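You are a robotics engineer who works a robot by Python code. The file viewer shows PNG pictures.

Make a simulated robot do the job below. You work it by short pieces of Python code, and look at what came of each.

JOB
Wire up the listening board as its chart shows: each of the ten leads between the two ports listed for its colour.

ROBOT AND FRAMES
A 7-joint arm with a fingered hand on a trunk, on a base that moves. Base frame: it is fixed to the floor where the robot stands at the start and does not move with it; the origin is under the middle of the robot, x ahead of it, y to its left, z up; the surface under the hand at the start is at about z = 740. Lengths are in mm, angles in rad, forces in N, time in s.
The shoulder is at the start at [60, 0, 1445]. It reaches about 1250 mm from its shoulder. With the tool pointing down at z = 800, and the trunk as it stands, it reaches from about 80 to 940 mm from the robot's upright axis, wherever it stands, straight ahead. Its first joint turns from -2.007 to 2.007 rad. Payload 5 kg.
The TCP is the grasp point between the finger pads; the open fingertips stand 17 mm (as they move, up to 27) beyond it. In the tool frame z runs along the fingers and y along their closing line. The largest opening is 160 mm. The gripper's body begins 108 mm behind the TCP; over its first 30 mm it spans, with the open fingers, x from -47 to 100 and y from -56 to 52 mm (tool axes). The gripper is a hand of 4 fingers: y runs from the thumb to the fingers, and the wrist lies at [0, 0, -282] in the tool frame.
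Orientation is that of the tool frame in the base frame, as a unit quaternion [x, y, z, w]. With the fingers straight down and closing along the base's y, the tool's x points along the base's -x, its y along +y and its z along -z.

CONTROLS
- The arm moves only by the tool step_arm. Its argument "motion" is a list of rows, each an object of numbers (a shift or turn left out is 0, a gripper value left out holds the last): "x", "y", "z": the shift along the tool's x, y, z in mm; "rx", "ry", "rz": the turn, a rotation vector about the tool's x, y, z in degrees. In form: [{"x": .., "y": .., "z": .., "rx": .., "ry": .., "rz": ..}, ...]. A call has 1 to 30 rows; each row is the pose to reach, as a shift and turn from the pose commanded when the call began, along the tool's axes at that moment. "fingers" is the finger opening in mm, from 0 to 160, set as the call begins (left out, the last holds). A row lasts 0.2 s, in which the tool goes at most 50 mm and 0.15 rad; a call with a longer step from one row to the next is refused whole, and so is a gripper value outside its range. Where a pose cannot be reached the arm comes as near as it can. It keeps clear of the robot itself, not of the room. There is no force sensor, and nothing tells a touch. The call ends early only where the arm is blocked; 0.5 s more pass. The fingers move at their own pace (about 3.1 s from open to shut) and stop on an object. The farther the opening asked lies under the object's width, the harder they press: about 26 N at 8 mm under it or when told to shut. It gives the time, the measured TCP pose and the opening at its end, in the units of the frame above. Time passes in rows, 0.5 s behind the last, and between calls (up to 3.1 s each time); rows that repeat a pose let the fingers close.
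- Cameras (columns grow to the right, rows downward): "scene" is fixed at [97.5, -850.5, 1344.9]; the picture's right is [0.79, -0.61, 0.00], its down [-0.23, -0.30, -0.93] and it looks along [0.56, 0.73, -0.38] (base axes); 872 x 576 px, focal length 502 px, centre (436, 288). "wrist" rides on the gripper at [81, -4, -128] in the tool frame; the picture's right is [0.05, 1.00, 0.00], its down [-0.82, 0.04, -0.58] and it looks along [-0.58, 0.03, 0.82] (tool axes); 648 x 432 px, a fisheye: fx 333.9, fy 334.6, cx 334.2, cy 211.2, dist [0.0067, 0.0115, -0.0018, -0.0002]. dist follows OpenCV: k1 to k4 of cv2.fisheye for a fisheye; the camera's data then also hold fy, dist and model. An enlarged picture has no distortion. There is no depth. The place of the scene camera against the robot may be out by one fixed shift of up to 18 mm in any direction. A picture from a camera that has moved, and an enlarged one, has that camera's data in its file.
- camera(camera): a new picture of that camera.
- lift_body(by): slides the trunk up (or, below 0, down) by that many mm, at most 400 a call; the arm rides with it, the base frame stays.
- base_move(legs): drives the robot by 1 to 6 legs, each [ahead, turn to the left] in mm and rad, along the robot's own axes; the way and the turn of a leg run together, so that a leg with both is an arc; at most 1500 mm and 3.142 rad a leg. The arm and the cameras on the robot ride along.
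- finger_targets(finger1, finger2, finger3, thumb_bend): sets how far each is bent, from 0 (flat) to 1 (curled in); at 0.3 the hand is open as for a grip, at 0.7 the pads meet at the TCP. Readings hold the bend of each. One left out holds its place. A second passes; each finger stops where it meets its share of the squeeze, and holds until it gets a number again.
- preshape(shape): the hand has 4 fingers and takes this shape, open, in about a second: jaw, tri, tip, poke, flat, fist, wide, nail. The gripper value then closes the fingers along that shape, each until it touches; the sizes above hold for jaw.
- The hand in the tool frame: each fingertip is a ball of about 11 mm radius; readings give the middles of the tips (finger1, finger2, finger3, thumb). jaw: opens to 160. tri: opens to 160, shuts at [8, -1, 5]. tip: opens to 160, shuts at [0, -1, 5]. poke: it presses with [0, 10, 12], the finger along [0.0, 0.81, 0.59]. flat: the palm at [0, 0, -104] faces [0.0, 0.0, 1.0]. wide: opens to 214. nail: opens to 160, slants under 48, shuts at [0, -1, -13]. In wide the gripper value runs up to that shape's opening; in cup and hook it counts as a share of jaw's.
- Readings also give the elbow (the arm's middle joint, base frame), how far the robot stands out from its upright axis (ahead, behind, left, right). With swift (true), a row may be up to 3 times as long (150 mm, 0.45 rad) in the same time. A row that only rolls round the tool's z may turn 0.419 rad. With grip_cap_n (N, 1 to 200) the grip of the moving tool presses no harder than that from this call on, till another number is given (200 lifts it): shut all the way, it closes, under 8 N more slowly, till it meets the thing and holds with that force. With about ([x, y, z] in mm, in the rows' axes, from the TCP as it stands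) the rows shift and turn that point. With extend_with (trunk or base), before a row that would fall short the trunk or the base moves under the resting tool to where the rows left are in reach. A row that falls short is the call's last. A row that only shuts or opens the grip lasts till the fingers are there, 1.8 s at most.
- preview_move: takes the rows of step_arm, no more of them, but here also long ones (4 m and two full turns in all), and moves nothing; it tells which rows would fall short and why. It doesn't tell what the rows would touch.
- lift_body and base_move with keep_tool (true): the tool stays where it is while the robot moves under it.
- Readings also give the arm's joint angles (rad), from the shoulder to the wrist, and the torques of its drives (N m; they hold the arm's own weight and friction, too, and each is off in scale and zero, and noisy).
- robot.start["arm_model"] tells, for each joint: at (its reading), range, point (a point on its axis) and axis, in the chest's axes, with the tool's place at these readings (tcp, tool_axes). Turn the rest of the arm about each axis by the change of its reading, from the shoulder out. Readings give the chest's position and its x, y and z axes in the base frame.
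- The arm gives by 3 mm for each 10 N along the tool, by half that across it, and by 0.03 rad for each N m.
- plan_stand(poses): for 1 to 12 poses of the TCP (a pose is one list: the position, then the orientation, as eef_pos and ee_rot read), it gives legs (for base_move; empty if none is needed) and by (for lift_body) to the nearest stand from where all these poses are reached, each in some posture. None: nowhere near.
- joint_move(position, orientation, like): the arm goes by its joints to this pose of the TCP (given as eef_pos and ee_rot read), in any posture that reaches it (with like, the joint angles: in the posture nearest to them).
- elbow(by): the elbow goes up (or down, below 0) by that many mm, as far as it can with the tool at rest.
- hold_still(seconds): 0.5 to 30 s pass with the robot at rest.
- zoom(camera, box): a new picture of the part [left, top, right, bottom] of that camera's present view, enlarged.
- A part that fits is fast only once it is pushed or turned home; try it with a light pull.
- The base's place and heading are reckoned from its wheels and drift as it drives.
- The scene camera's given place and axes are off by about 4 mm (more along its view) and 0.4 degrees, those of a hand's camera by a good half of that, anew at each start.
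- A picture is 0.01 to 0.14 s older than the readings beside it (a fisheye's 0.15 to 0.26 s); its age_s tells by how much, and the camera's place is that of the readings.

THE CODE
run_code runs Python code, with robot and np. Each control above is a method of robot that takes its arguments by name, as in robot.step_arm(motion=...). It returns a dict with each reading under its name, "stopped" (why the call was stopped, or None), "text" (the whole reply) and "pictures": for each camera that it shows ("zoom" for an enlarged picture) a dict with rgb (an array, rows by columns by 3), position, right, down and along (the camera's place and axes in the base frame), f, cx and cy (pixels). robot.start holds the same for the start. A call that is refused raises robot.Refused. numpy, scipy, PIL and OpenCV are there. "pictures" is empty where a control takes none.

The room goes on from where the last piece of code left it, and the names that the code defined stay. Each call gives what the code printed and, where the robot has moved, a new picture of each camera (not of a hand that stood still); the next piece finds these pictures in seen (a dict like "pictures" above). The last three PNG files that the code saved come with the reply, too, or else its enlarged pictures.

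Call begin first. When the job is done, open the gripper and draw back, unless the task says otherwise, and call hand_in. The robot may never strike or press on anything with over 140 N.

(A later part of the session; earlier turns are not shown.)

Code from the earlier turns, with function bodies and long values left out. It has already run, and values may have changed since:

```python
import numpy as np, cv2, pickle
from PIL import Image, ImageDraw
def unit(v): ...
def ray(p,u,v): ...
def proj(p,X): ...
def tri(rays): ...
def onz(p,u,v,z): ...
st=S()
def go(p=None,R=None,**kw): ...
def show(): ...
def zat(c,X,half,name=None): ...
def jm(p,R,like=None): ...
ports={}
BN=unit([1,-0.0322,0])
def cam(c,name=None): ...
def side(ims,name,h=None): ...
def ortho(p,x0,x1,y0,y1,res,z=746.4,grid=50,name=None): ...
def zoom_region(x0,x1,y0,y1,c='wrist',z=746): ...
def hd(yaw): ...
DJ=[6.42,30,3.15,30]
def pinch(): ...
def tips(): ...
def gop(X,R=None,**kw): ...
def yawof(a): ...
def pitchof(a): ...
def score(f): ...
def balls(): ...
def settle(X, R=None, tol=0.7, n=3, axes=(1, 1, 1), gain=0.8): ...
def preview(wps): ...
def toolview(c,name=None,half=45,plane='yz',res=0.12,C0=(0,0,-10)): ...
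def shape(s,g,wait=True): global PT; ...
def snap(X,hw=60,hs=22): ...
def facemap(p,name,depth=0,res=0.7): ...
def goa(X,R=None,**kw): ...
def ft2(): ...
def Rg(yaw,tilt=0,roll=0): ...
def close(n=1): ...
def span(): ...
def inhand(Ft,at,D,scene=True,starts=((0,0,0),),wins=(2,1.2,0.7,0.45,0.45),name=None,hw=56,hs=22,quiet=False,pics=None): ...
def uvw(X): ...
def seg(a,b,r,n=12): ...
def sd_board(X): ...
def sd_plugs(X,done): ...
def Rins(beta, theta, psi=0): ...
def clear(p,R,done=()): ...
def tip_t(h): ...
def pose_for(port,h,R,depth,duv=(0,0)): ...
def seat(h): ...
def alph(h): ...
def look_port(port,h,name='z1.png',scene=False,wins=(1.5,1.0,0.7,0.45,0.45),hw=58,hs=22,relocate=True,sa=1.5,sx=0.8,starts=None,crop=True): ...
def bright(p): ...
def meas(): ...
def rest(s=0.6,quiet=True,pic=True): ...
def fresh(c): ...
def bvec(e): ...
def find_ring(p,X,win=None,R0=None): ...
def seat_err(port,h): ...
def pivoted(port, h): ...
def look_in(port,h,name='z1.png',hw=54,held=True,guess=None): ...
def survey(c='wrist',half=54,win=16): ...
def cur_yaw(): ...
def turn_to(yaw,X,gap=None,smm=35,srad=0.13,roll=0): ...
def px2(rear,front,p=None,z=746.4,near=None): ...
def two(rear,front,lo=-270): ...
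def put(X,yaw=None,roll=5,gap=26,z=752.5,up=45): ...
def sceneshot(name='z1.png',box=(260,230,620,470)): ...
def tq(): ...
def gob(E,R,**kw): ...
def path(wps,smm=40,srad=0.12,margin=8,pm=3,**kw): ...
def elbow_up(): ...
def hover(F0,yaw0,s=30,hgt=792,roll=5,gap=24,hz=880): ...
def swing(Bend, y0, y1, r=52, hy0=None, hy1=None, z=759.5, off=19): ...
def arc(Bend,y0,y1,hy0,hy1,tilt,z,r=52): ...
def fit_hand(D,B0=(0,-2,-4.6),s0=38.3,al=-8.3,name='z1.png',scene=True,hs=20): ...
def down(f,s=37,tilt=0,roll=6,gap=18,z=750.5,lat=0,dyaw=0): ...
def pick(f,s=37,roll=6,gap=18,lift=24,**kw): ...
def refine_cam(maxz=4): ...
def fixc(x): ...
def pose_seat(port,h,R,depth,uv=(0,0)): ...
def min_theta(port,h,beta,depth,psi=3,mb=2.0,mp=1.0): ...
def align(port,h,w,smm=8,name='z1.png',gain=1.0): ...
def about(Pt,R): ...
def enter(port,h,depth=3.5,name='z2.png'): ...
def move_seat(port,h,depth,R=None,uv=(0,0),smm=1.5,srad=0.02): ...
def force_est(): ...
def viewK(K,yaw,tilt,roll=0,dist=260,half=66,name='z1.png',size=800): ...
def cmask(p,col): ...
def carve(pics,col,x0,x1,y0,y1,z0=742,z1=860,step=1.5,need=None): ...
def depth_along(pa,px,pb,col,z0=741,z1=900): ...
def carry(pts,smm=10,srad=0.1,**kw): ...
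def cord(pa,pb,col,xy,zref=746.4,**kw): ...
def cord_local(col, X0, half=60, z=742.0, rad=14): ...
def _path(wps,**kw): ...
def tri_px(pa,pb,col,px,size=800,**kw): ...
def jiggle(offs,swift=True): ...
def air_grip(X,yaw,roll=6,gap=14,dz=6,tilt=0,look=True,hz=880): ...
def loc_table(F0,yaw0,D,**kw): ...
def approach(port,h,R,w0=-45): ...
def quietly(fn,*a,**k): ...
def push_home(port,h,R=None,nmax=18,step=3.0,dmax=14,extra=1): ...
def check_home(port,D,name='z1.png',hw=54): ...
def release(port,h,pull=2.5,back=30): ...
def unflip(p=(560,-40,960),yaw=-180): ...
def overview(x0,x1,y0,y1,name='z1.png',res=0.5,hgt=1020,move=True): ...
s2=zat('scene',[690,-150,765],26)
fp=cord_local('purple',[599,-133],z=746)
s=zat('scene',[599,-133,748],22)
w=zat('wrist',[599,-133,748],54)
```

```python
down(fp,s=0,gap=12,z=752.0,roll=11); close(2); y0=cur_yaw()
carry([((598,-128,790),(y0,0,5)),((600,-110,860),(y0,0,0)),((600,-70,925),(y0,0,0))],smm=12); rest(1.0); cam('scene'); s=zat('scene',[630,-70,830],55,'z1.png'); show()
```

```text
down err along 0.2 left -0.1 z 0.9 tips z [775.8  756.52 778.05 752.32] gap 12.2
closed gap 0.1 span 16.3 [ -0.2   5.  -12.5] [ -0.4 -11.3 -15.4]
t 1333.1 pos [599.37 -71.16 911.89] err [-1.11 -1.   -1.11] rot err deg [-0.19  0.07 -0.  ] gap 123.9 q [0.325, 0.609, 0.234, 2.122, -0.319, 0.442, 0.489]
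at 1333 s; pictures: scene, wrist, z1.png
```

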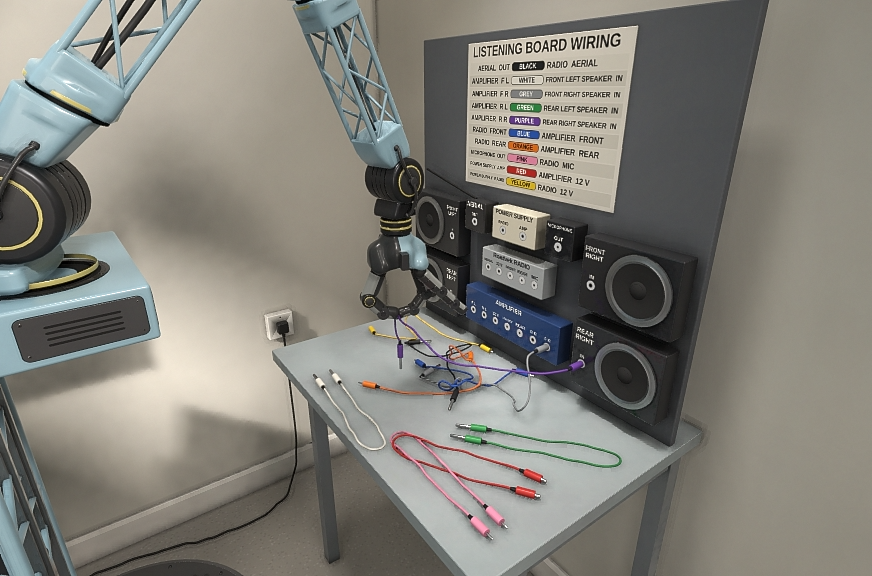

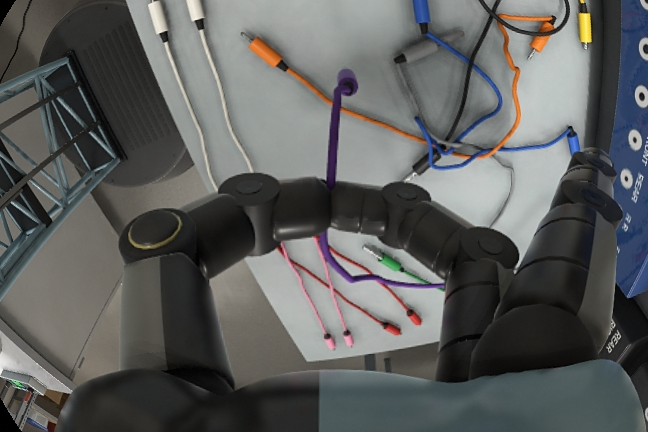

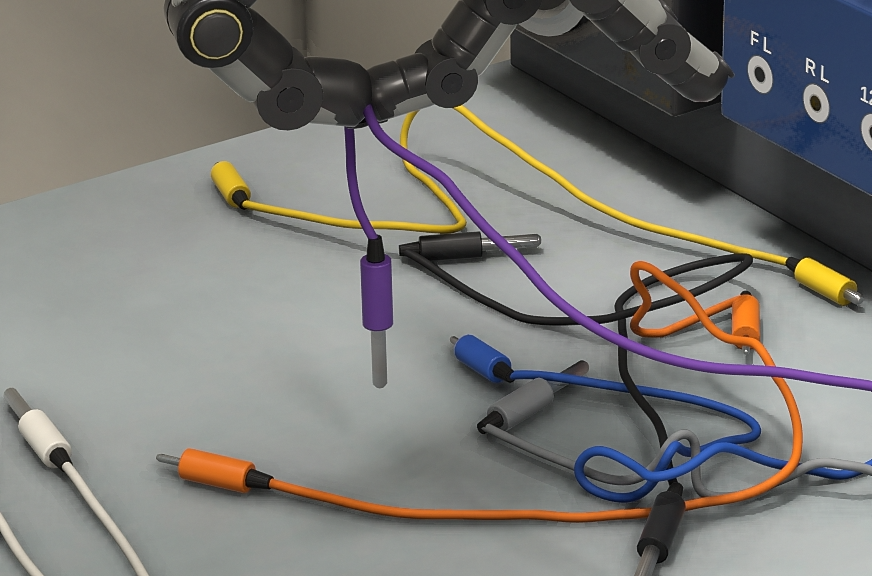

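```python
T,err=tri([ray(s,379,386),ray(st.pics['wrist'],347,73)]); print(T,err); off=st.R.T@(T-pinch())
def lay(T0,head,off,yaw,Lp=70,cordlen=100,gap=22,zend=768):
    R=Rg(yaw); o=R@off; T0=np.array([T0[0],T0[1],741.]); P1=T0-o; print('offset',o,'P1',P1)
    carry([(P1+[0,0,28],(yaw,0,0))],smm=12,srad=0.1); rest(1.0,pic=False); carry([(P1,(yaw,0,0))],smm=7); pts=[]
    for ang in (75,55,30,8):
        a=np.radians(ang); Bt=T0-hd(head)*Lp*np.cos(a)+[0,0,Lp*np.sin(a)]; k=(90-ang)/82
        rel0=-(o+[0,0,Lp]); rel1=-hd(head)*cordlen*0.92+[0,0,zend-750]; rr=rel0*(1-k)+rel1*k; rr=unit(rr)*(np.linalg.norm(rel0)*(1-k)+np.linalg.norm(rel1)*k)
        pts.append((Bt+rr,(yaw,0,0)))
    carry(pts,smm=7); go(fingers=gap,quiet=True); go(st.p+[0,0,60],smm=15,quiet=True)
lay([552,-112],125,off,-41)
hover([572,-140],-235,s=25,gap=19,hgt=810); show()
```

```text
[616.59 -48.45 779.31] [1.2645502022578758, 1.2645502022577324]
offset [ -14.18   24.86 -144.57] P1 [ 566.18 -136.86  885.57]
q [0.031, 0.859, -0.276, 2.037, 0.426, 0.353, 1.908]
t 1358.2 pos [ 584.48 -162.87  797.97] err [-0.59 -1.51 -0.12] rot err deg [-0.07 -0.02 -0.26] gap 18.8 q [0.031, 0.859, -0.276, 2.037, 0.426, 0.353, 1.908]
at 1358 s; pictures: scene, wrist
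```

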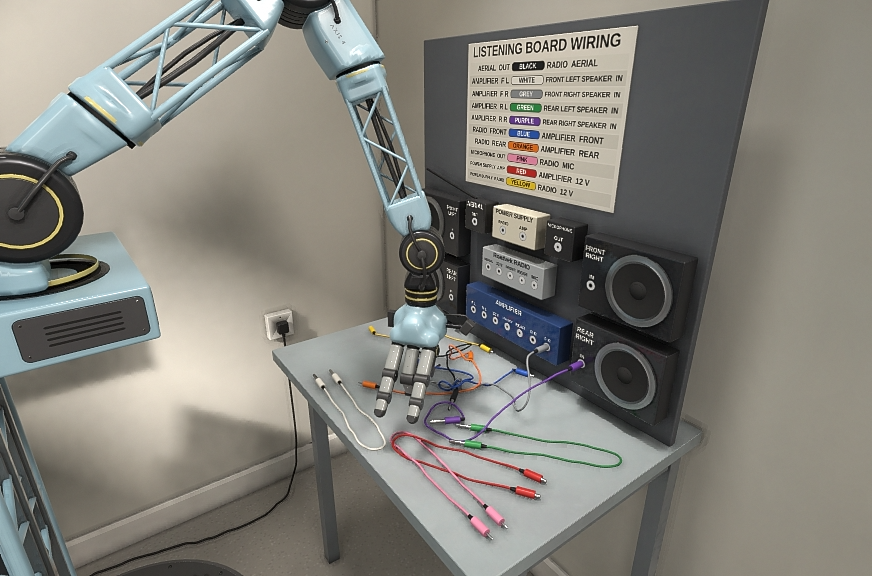

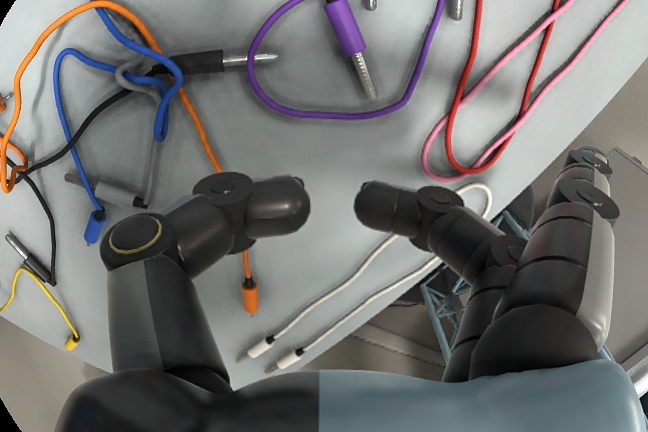

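```python
gop([625,-215,900],Rg(-180,-15,0),quiet=True,fingers=100); rest(); z=zoom_region(520,760,-340,-100); ortho(z,520,760,-340,-100,0.3,name='z1.png',grid=20); cam('scene'); s=zat('scene',[625,-230,760],40,'z2.png')
```

```text
at 1361 s; pictures: scene, wrist, z1.png, z2.png
```

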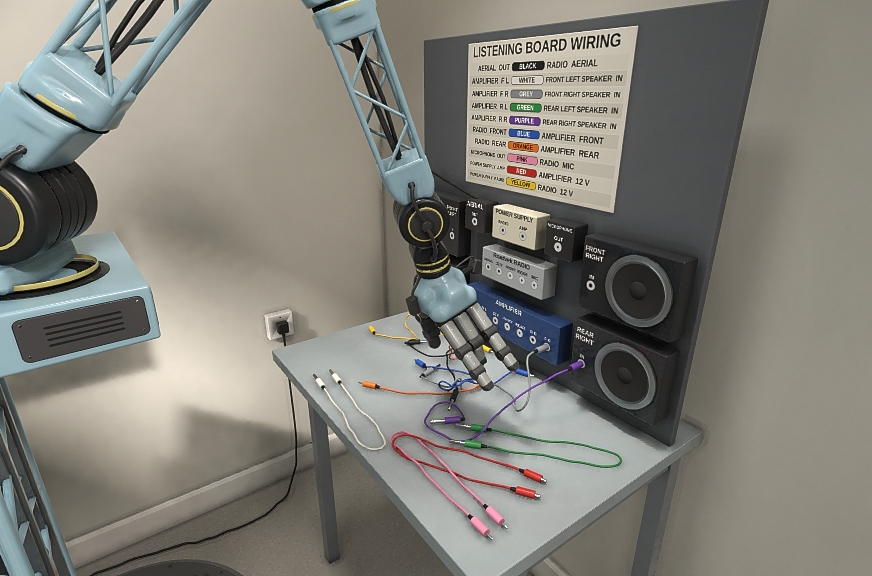

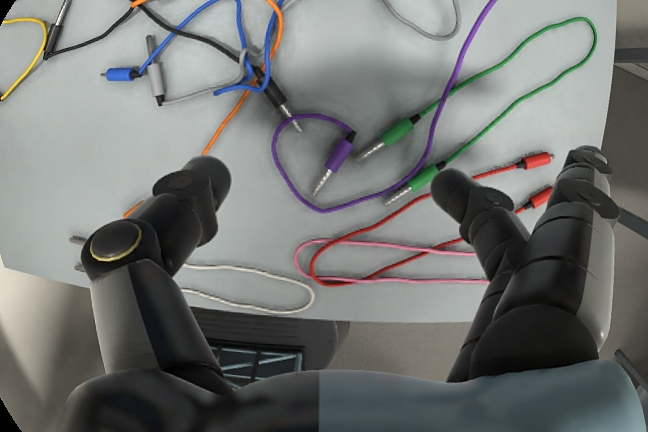

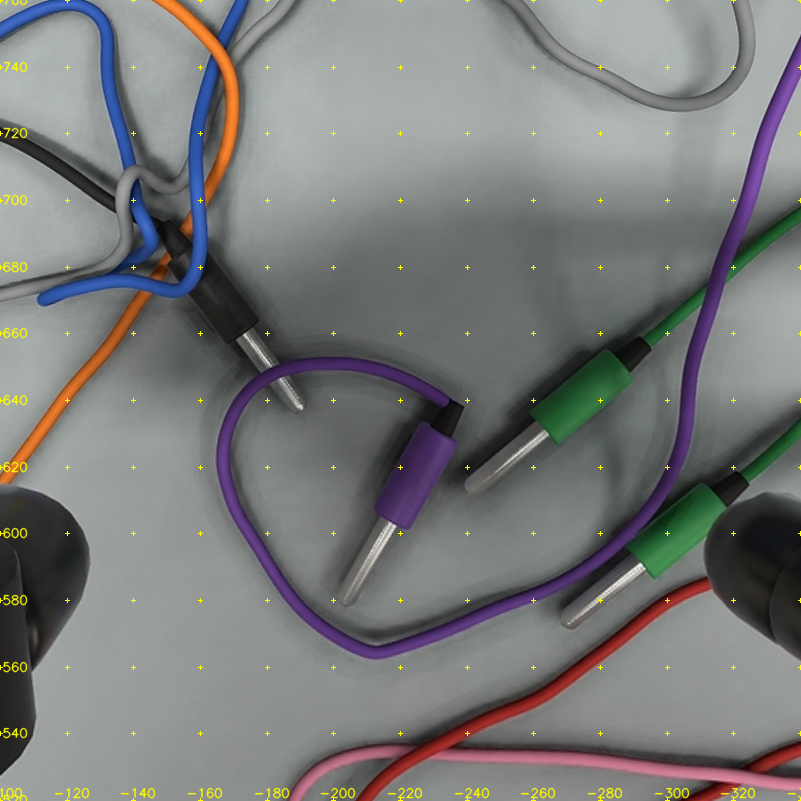

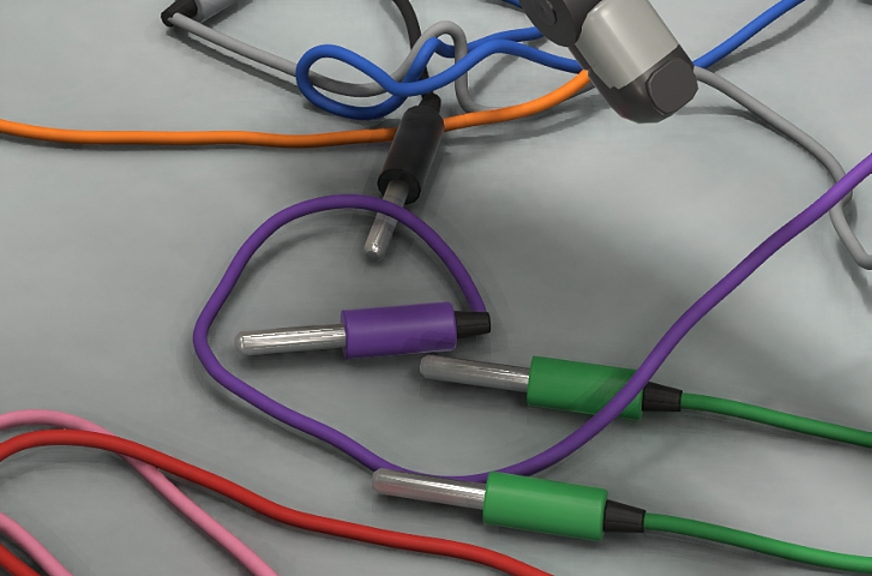

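```python
F,yw=two((630,-231),(604,-217)); hover(F,yw,s=9,gap=19); f=loc_table(F,yw,DJ); Image.fromarray(f['ov']).save('z1.png')
pick(f,s=9,gap=18)
A_=ports['sRR']-BN*40; u_=hd(121)
def boot_end(s): 
    p,R=meas(); return p+R@np.array([40-s,-2,-6.])
carry([((610,-190,830),(-215,0,0)),((A_+u_*400+[0,0,0]),(-239,0,0)),((A_+u_*490),(-239,0,0))],smm=15); rest(); t0=np.array(st.last['joint torques']); print(np.linalg.norm(boot_end(9)-A_)); sceneshot('z2.png',(300,260,620,460))
```

```text
q [0.204, 0.906, -0.171, 1.934, 0.162, 0.33, 1.599]
plug F [ 604.07 -216.57  746.41] yaw -209.5 pitch -0.1 [[48, 29, 13, 0, 0]]
down err along -0.9 left 0.9 z 0.7 tips z [765.64 753.56 766.28 751.35] gap 18.6
closed gap 3.4 span 28.1 [ -0.3  12.3 -12.1] [  0.2 -15.8 -13.7]
span 28.1
458.5101491766127
at 1379 s; pictures: scene, wrist, z1.png, z2.png
```

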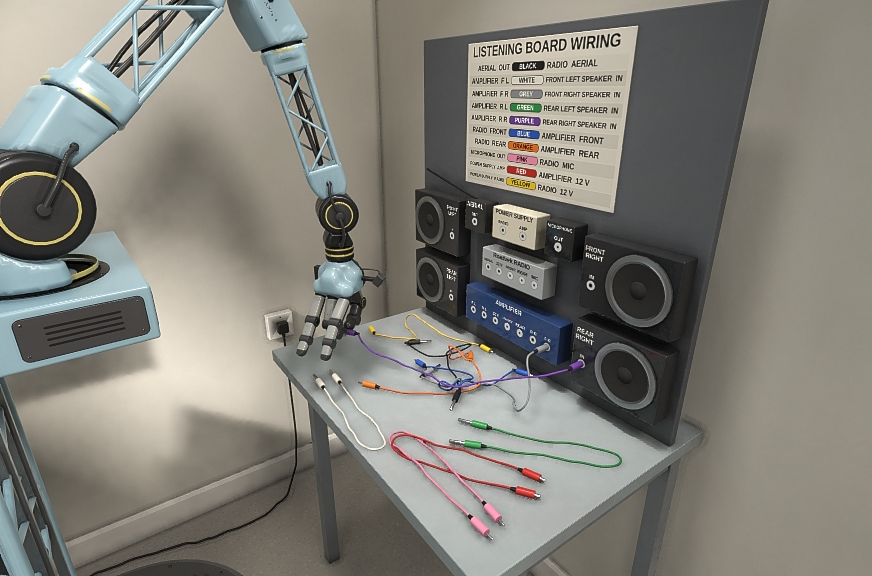

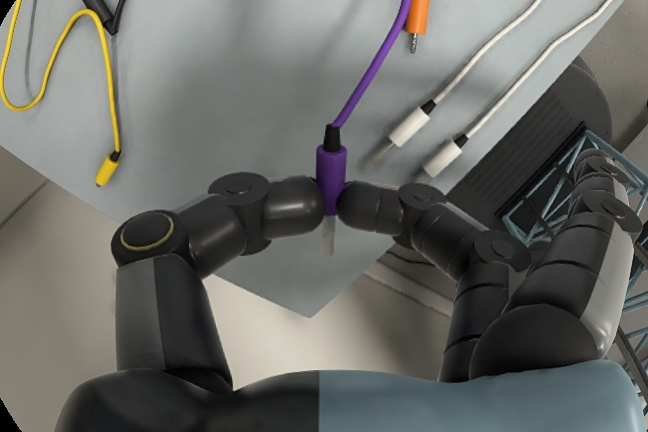

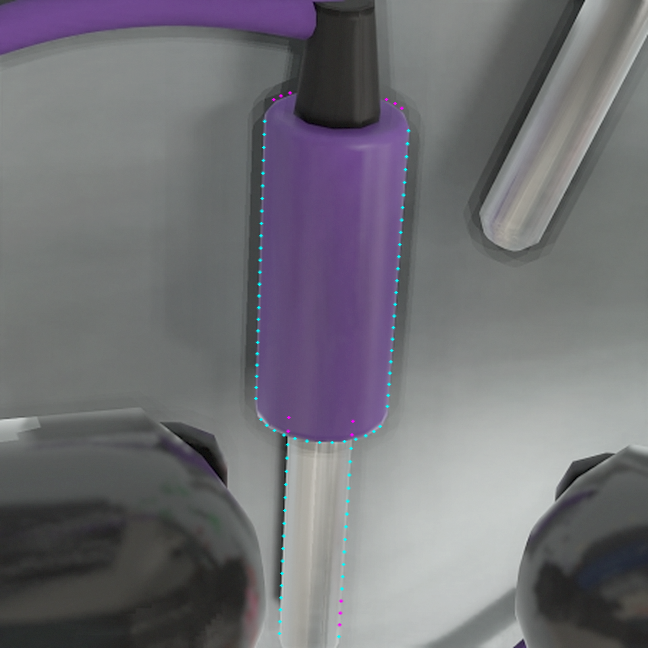

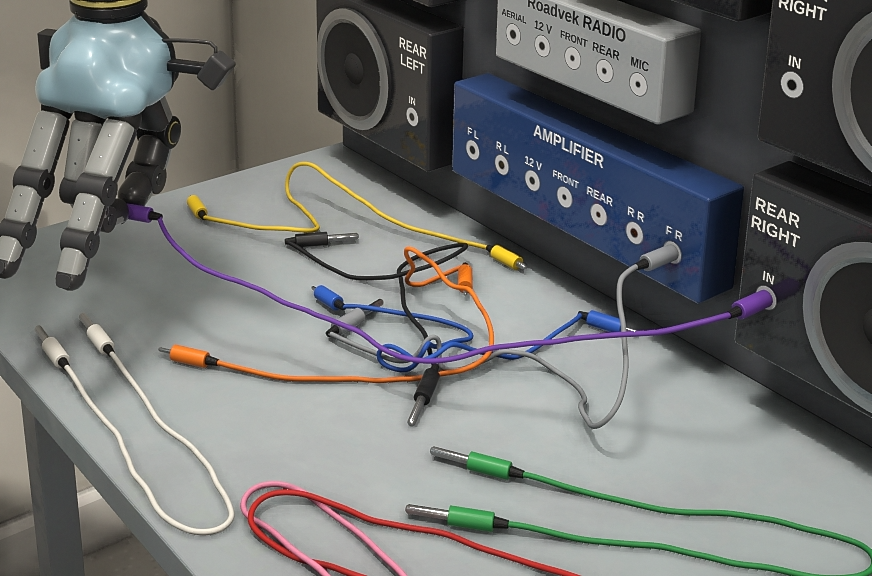

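```python
def wt():
    return np.array(st.last['joint torques'])[4:6]
def stretch(u,n=14,step=4,thr=0.55,A=None,s=9):
    rest(0.5,pic=False); t0=wt()
    for i in range(n):
        go(st.p+u*step,smm=4,quiet=True); d=np.linalg.norm(wt()-t0); print(round(d,2),end=' ')
        if d>thr: break
    rest(0.8)
    if A is not None: print('len',np.linalg.norm(boot_end(s)-A))
go(st.p+u_*14,smm=5,quiet=True); stretch(u_,A=A_); sceneshot('z2.png',(280,260,620,460))
```

```text
0.04 0.14 0.13 0.16 0.18 0.32 1.12 len 498.72409154111426
at 1386 s; pictures: scene, wrist, z2.png
```

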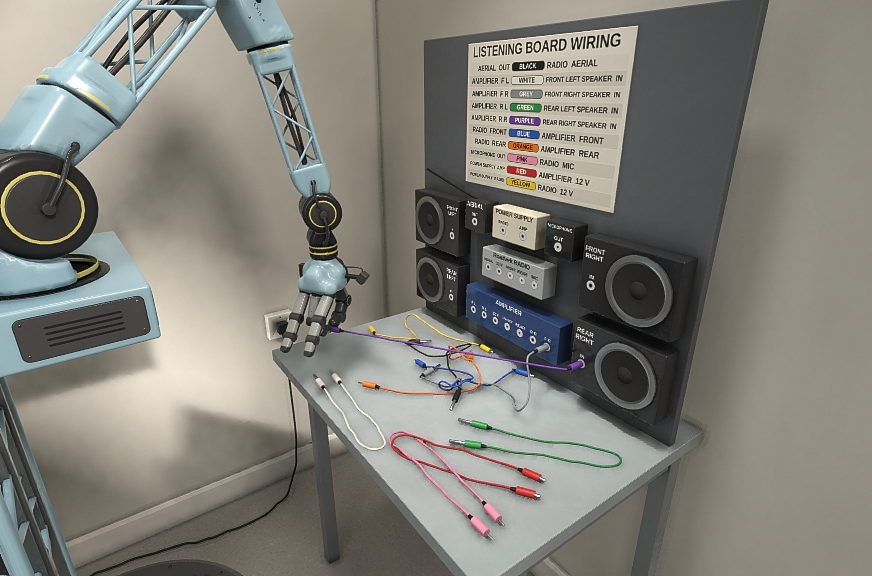

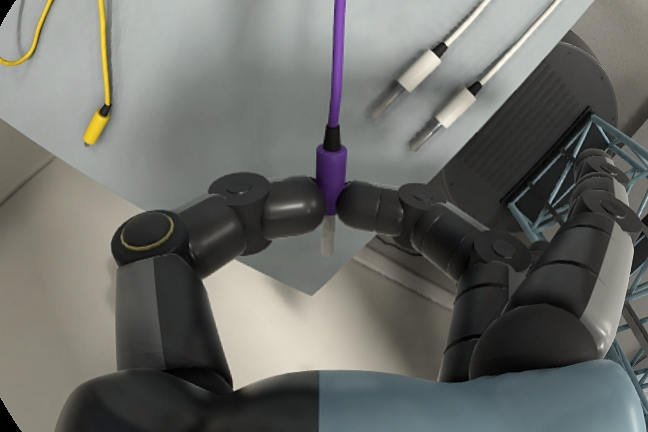

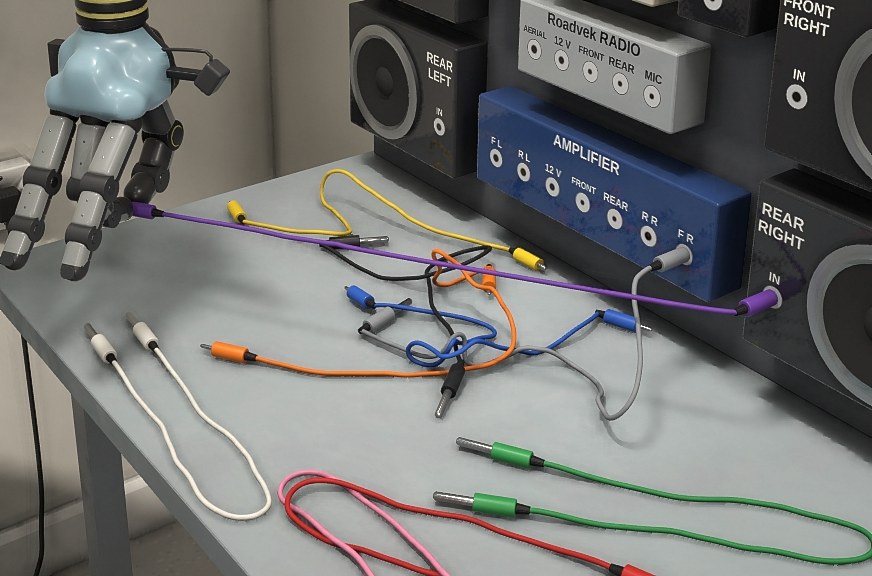

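```python
import inspect
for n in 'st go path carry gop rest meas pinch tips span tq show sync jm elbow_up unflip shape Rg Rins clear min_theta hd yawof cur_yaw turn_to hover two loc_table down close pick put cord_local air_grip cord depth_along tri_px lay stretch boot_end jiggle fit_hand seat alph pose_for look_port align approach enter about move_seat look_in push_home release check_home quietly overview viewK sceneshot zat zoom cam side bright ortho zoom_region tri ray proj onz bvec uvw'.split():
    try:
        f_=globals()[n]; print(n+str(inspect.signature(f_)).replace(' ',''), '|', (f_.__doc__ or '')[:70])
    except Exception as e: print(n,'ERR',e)
print(pinch(), cur_yaw(), span())
```

```text
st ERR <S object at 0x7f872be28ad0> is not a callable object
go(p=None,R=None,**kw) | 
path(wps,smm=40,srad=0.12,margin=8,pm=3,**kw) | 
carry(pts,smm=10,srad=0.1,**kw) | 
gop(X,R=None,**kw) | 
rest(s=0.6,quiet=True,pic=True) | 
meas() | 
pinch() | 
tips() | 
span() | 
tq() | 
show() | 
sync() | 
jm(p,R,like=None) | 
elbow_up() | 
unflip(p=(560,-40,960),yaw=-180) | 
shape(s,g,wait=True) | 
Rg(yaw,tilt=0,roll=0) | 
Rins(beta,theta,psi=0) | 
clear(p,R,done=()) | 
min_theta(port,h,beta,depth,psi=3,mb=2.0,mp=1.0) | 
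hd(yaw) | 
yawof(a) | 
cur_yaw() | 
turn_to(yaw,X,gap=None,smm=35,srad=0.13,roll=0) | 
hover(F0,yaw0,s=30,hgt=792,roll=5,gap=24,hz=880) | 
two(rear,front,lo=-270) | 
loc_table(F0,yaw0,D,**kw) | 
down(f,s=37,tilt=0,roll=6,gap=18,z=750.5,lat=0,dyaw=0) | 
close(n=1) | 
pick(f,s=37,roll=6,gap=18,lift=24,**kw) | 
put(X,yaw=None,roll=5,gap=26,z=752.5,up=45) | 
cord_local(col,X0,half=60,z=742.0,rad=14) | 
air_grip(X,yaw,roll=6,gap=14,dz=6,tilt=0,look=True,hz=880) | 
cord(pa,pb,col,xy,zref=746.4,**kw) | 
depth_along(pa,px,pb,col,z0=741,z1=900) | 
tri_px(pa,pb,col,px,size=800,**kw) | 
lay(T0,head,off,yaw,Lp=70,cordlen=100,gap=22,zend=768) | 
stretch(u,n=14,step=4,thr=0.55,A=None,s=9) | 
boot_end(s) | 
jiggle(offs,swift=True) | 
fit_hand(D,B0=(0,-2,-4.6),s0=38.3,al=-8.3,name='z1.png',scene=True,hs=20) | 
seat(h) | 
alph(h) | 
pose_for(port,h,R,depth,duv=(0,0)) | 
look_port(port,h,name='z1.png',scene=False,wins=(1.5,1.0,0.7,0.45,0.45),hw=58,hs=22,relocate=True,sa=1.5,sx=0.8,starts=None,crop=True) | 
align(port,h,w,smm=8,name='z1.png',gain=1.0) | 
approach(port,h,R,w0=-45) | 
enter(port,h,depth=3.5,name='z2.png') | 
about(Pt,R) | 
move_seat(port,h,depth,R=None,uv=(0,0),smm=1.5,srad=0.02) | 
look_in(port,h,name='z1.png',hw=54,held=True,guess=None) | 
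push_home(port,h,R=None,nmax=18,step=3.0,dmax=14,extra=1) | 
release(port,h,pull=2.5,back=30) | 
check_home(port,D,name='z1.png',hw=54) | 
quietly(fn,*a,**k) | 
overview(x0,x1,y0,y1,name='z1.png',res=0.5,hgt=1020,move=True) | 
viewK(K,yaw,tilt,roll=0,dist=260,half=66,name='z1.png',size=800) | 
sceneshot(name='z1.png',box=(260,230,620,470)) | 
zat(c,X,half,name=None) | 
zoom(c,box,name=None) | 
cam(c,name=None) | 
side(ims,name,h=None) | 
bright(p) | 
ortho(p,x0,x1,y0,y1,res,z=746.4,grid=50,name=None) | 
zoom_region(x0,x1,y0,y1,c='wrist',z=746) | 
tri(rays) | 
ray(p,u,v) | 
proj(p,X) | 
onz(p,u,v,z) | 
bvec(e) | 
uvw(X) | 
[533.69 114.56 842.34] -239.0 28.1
at 1386 s; pictures: none, as the robot has not moved
```

```python
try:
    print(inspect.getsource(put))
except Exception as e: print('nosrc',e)
X=pinch(); 
carry([(X-60*u_, (-239,0,5))])
rest()
print(pinch(),span(),tq())
print(list(ports.keys()), ports['aRR'])
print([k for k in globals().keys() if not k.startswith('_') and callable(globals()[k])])
```

```text
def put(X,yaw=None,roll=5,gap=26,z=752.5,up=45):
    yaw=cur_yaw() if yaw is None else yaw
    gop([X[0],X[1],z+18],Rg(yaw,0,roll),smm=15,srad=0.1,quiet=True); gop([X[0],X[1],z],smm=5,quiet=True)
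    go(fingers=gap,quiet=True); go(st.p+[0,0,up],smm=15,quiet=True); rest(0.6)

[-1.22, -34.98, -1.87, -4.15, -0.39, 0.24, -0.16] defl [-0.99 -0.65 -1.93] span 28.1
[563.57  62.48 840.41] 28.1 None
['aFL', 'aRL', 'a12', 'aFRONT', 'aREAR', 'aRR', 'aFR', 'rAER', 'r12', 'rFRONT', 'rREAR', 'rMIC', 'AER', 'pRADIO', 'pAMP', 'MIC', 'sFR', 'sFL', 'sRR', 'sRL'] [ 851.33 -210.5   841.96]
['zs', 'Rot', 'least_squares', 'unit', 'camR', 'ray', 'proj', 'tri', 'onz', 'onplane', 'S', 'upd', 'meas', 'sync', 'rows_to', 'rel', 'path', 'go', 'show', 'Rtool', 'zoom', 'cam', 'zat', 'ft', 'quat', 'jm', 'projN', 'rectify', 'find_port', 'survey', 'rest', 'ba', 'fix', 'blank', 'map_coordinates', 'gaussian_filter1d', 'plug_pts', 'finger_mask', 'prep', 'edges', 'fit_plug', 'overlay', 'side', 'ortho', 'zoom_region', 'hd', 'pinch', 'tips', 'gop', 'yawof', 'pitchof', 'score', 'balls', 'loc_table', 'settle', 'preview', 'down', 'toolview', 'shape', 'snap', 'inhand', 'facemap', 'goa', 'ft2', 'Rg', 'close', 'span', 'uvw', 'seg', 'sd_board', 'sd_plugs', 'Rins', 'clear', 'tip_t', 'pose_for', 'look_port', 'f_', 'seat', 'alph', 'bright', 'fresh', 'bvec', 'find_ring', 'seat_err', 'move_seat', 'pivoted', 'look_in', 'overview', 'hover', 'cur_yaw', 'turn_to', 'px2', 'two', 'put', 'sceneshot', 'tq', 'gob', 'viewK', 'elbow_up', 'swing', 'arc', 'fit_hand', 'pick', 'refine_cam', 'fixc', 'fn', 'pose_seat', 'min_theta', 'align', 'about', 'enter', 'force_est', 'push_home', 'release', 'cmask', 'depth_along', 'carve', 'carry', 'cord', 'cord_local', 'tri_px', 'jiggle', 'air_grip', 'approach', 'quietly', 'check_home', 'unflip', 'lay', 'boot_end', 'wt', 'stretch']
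at 1388 s; pictures: scene, wrist
```

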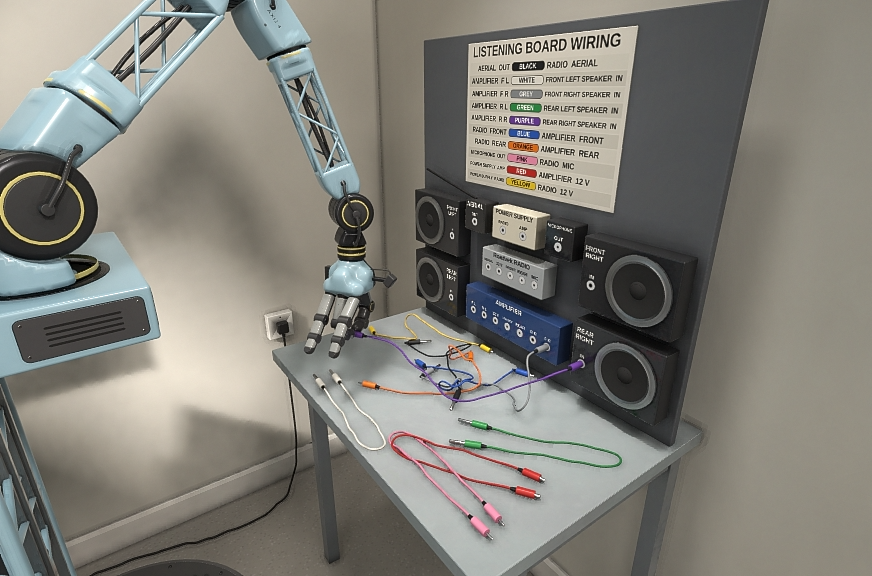

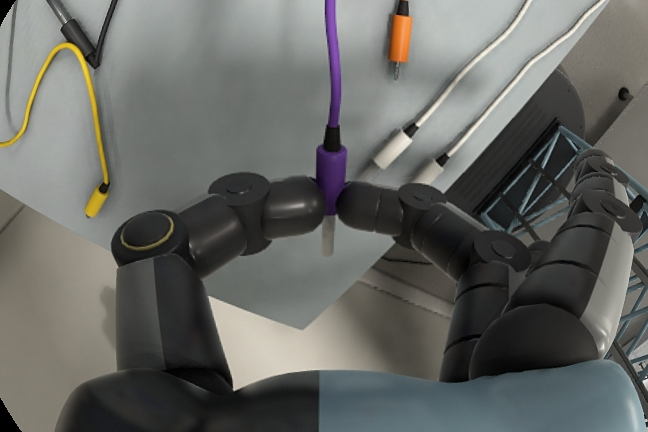

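```python
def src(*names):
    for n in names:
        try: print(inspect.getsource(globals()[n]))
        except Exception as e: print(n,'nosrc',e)
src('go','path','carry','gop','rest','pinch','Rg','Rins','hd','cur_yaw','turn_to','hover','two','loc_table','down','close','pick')
```

```text
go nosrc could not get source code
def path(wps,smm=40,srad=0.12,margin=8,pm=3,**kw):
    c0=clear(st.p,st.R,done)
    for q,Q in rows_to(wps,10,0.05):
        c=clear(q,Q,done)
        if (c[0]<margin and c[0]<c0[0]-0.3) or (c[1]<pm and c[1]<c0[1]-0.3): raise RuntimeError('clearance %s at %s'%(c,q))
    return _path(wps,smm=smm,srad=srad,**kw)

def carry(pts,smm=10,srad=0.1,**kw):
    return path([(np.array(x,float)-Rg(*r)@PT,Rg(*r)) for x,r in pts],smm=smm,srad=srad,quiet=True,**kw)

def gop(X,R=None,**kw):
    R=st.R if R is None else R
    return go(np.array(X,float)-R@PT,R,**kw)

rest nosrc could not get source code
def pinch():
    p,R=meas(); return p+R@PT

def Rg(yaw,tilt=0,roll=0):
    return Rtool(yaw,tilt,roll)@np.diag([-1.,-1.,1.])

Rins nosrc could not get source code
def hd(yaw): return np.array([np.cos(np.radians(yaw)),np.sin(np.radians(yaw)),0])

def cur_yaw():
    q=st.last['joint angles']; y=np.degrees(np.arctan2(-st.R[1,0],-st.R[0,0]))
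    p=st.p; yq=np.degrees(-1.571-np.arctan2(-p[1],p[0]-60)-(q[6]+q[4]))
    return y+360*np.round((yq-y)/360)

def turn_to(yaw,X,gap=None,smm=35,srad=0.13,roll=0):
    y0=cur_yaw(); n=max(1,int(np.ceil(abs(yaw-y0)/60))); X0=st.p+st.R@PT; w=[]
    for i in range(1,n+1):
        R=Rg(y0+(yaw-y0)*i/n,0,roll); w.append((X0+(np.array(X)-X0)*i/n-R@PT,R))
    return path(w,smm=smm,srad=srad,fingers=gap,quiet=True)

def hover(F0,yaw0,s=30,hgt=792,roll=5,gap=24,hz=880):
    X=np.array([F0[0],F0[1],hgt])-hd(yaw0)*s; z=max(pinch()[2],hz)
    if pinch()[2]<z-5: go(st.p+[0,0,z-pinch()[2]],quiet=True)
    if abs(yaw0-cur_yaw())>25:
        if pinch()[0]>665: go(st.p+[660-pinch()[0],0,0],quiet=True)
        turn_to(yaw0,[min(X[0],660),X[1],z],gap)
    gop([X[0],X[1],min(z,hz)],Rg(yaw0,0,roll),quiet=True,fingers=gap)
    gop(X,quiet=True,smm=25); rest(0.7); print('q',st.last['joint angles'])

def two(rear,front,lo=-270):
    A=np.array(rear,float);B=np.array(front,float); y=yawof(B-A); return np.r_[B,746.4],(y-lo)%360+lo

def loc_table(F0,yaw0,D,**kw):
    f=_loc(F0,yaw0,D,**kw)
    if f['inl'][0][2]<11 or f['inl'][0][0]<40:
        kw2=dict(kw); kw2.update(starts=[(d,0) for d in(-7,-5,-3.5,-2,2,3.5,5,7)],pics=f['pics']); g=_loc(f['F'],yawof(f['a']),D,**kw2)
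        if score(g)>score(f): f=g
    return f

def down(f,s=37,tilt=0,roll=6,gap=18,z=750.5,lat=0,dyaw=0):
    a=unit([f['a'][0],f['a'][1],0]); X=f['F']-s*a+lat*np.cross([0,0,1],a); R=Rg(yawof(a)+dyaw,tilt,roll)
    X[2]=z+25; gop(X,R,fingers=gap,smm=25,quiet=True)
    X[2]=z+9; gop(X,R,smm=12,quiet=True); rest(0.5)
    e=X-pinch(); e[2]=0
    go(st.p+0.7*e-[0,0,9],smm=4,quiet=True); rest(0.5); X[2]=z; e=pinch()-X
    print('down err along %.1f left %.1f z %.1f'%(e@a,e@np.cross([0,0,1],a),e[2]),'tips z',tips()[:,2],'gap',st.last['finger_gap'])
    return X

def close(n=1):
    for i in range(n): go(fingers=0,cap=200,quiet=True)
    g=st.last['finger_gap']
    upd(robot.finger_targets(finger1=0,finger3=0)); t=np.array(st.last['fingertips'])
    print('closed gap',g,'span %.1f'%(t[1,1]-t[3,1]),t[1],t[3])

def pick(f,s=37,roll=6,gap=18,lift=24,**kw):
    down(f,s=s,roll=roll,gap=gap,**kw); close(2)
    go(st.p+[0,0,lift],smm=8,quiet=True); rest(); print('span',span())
at 1388 s; pictures: none, as the robot has not moved
```

```python
carry([((592,80,820),(-242,0,5))])
put((592,80),yaw=-242,up=40)
F0=np.array([592,80,746.4])+9*hd(-242)
hover(F0,-242,s=30,hz=790)
f=loc_table(F0,-242,DJ); print(f['F'],yawof(f['a']),f['inl']); Image.fromarray(f['ov']).save('z1.png')
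```

```text
q [-0.36, 0.895, -0.274, 2.018, 0.518, 0.382, 2.335]
plug F [591.79  87.21 746.4 ] yaw -245.9 pitch 0.0 [[7, 0, 1, 1, 0]]
plug F [594.   88.  746.4] yaw 102.0 pitch 0.0 [[8, 4, 2, 0, 0]]
[594.   88.  746.4] 101.96965893618729 [[8, 4, 2, 0, 0]]
at 1397 s; pictures: scene, wrist, z1.png
```

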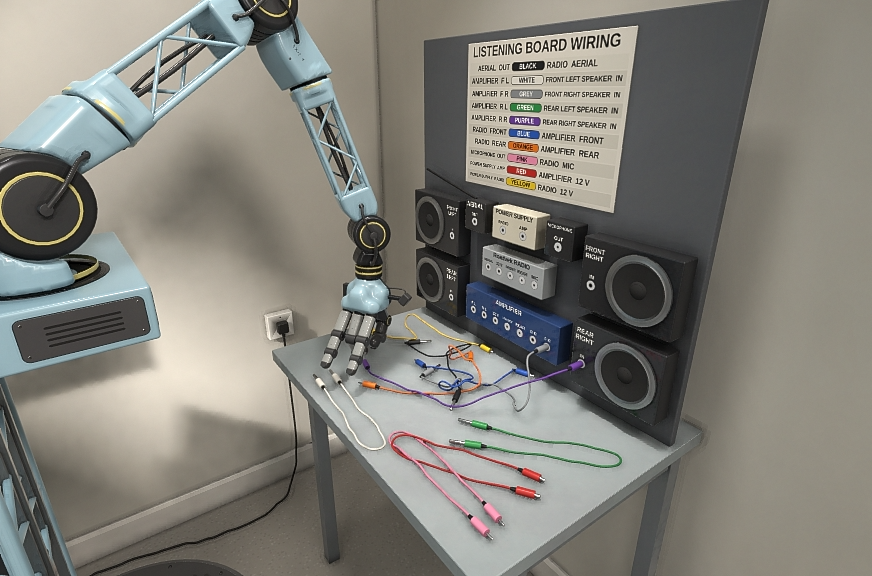

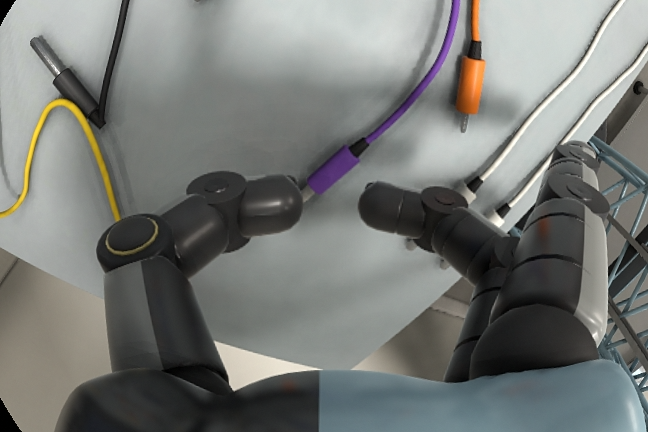

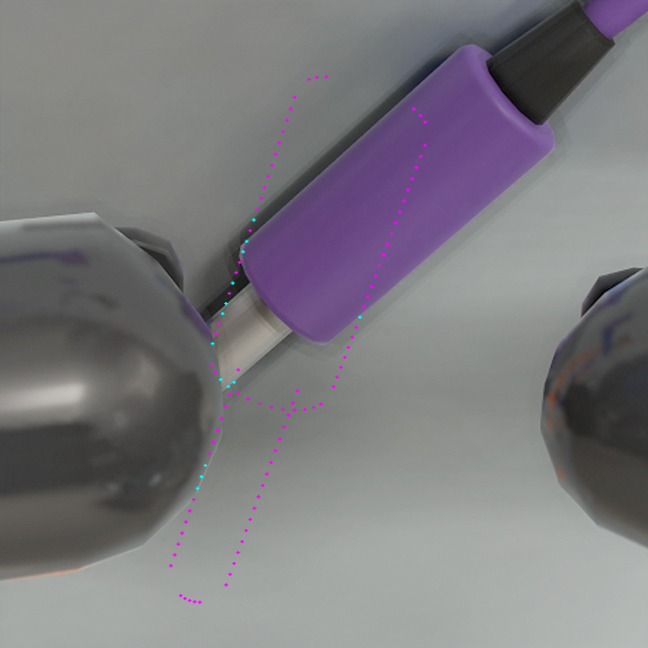

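```python
def wp(rear,front,lo=-270,c='wrist'):
    p=seen[c]; A=onz(p,*rear,746.4); B=onz(p,*front,746.4); F,y=two(A[:2],B[:2],lo); print('F',F,'yaw',y); return F,y
F0,y0=wp((353,153),(313,187),lo=-300)
print(robot.start['arm_model'][6] if isinstance(robot.start['arm_model'],list) else robot.start['arm_model'].keys())
```

```text
F [599.44  78.91 746.4 ] yaw -286.7744778006065
dict_keys(['at', 'range', 'point', 'axis', 'slides', 'tcp', 'tool_axes'])
at 1397 s; pictures: none, as the robot has not moved
```

```python
gop(pinch()+[0,0,15],quiet=True)
X=np.array([F0[0],F0[1],795])-hd(y0)*30
gop(X,Rg(-280,0,5),quiet=True); rest(0.7); print(st.last['joint angles'],cur_yaw())
f=loc_table(F0,y0,DJ); print(f['F'],yawof(f['a']),f['inl']); Image.fromarray(f['ov']).save('z1.png')
```

```text
[-0.375, 0.895, -0.342, 2.047, 0.764, 0.426, 2.726] -280.0
plug F [596.87  80.08 746.37] yaw -285.9 pitch 0.0 [[48, 31, 13, 0, 5]]
[596.87  80.08 746.37] 74.10973343709419 [[48, 31, 13, 0, 5]]
at 1400 s; pictures: scene, wrist, z1.png
```

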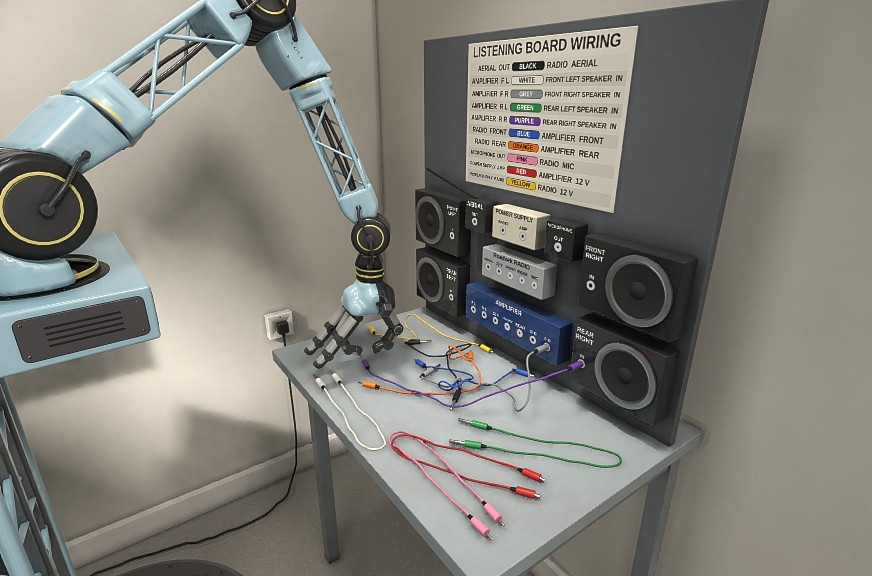

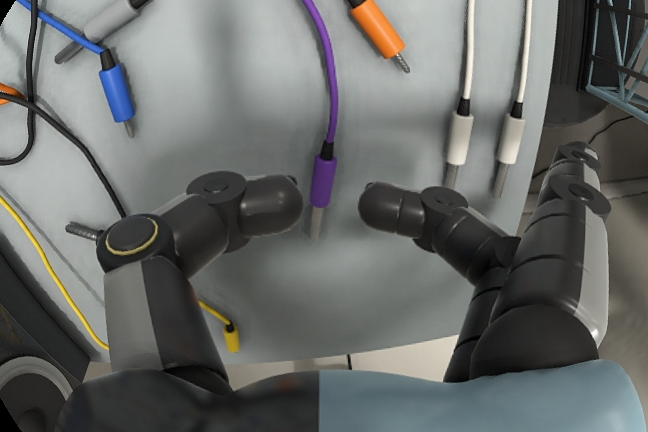

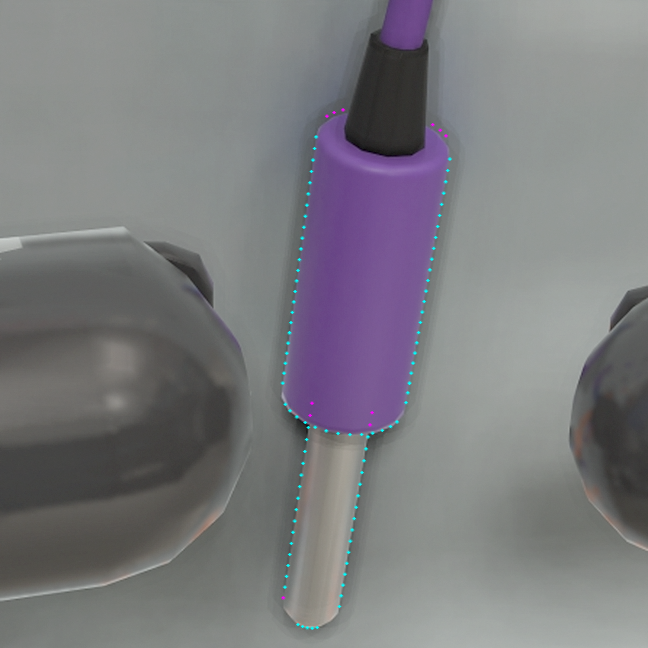

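```python
pick(f,s=37,gap=18)
carry([((600,10,850),(-280,0,5)),((630,-130,950),(-240,0,5))],smm=20)
rest(); print(span(), st.last['joint angles'])
```

```text
down err along 0.2 left -1.4 z -0.2 tips z [765.64 750.61 764.75 751.62] gap 18.3
closed gap 0.0 span 21.4 [ -0.1   8.4 -11.7] [  0.3 -13.  -13.6]
span 19.5
19.5 [-0.183, 0.674, -0.478, 1.976, 0.389, 0.654, 2.089]
at 1412 s; pictures: scene, wrist
```

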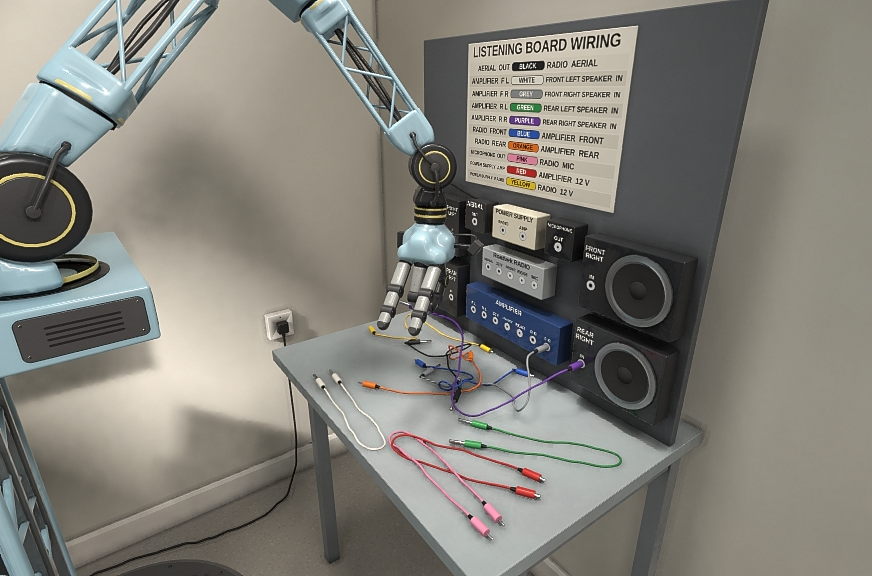

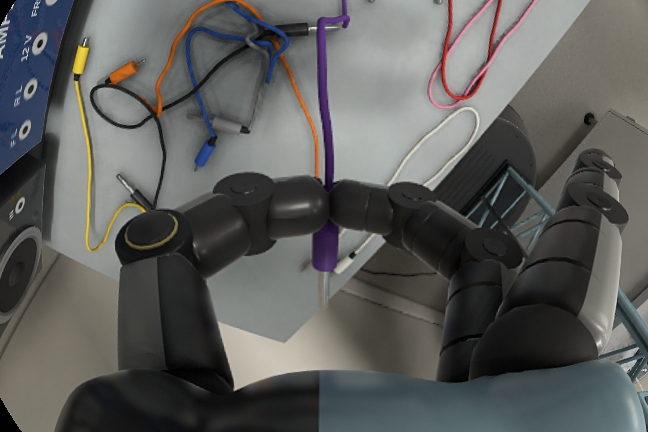

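```python
carry([((640,-220,1020),(-180,0,0)),((650,-270,1030),(-120,0,0)),((670,-290,1020),(-60,0,0))],smm=20,srad=0.12)
rest(); sceneshot('z2.png')
carry([((690,-310,905),(-40,-5,-10))],smm=15)
rest(); h=fit_hand(DJ)
```

```text
seat [-2.24 -3.99] s 39.0 alpha -9.5 side 0.2 [[31, 32, 2, 0, 0], [27, 36, 13, 0, 5]] span 19.5
at 1422 s; pictures: scene, wrist, z2.png, z1.png
```

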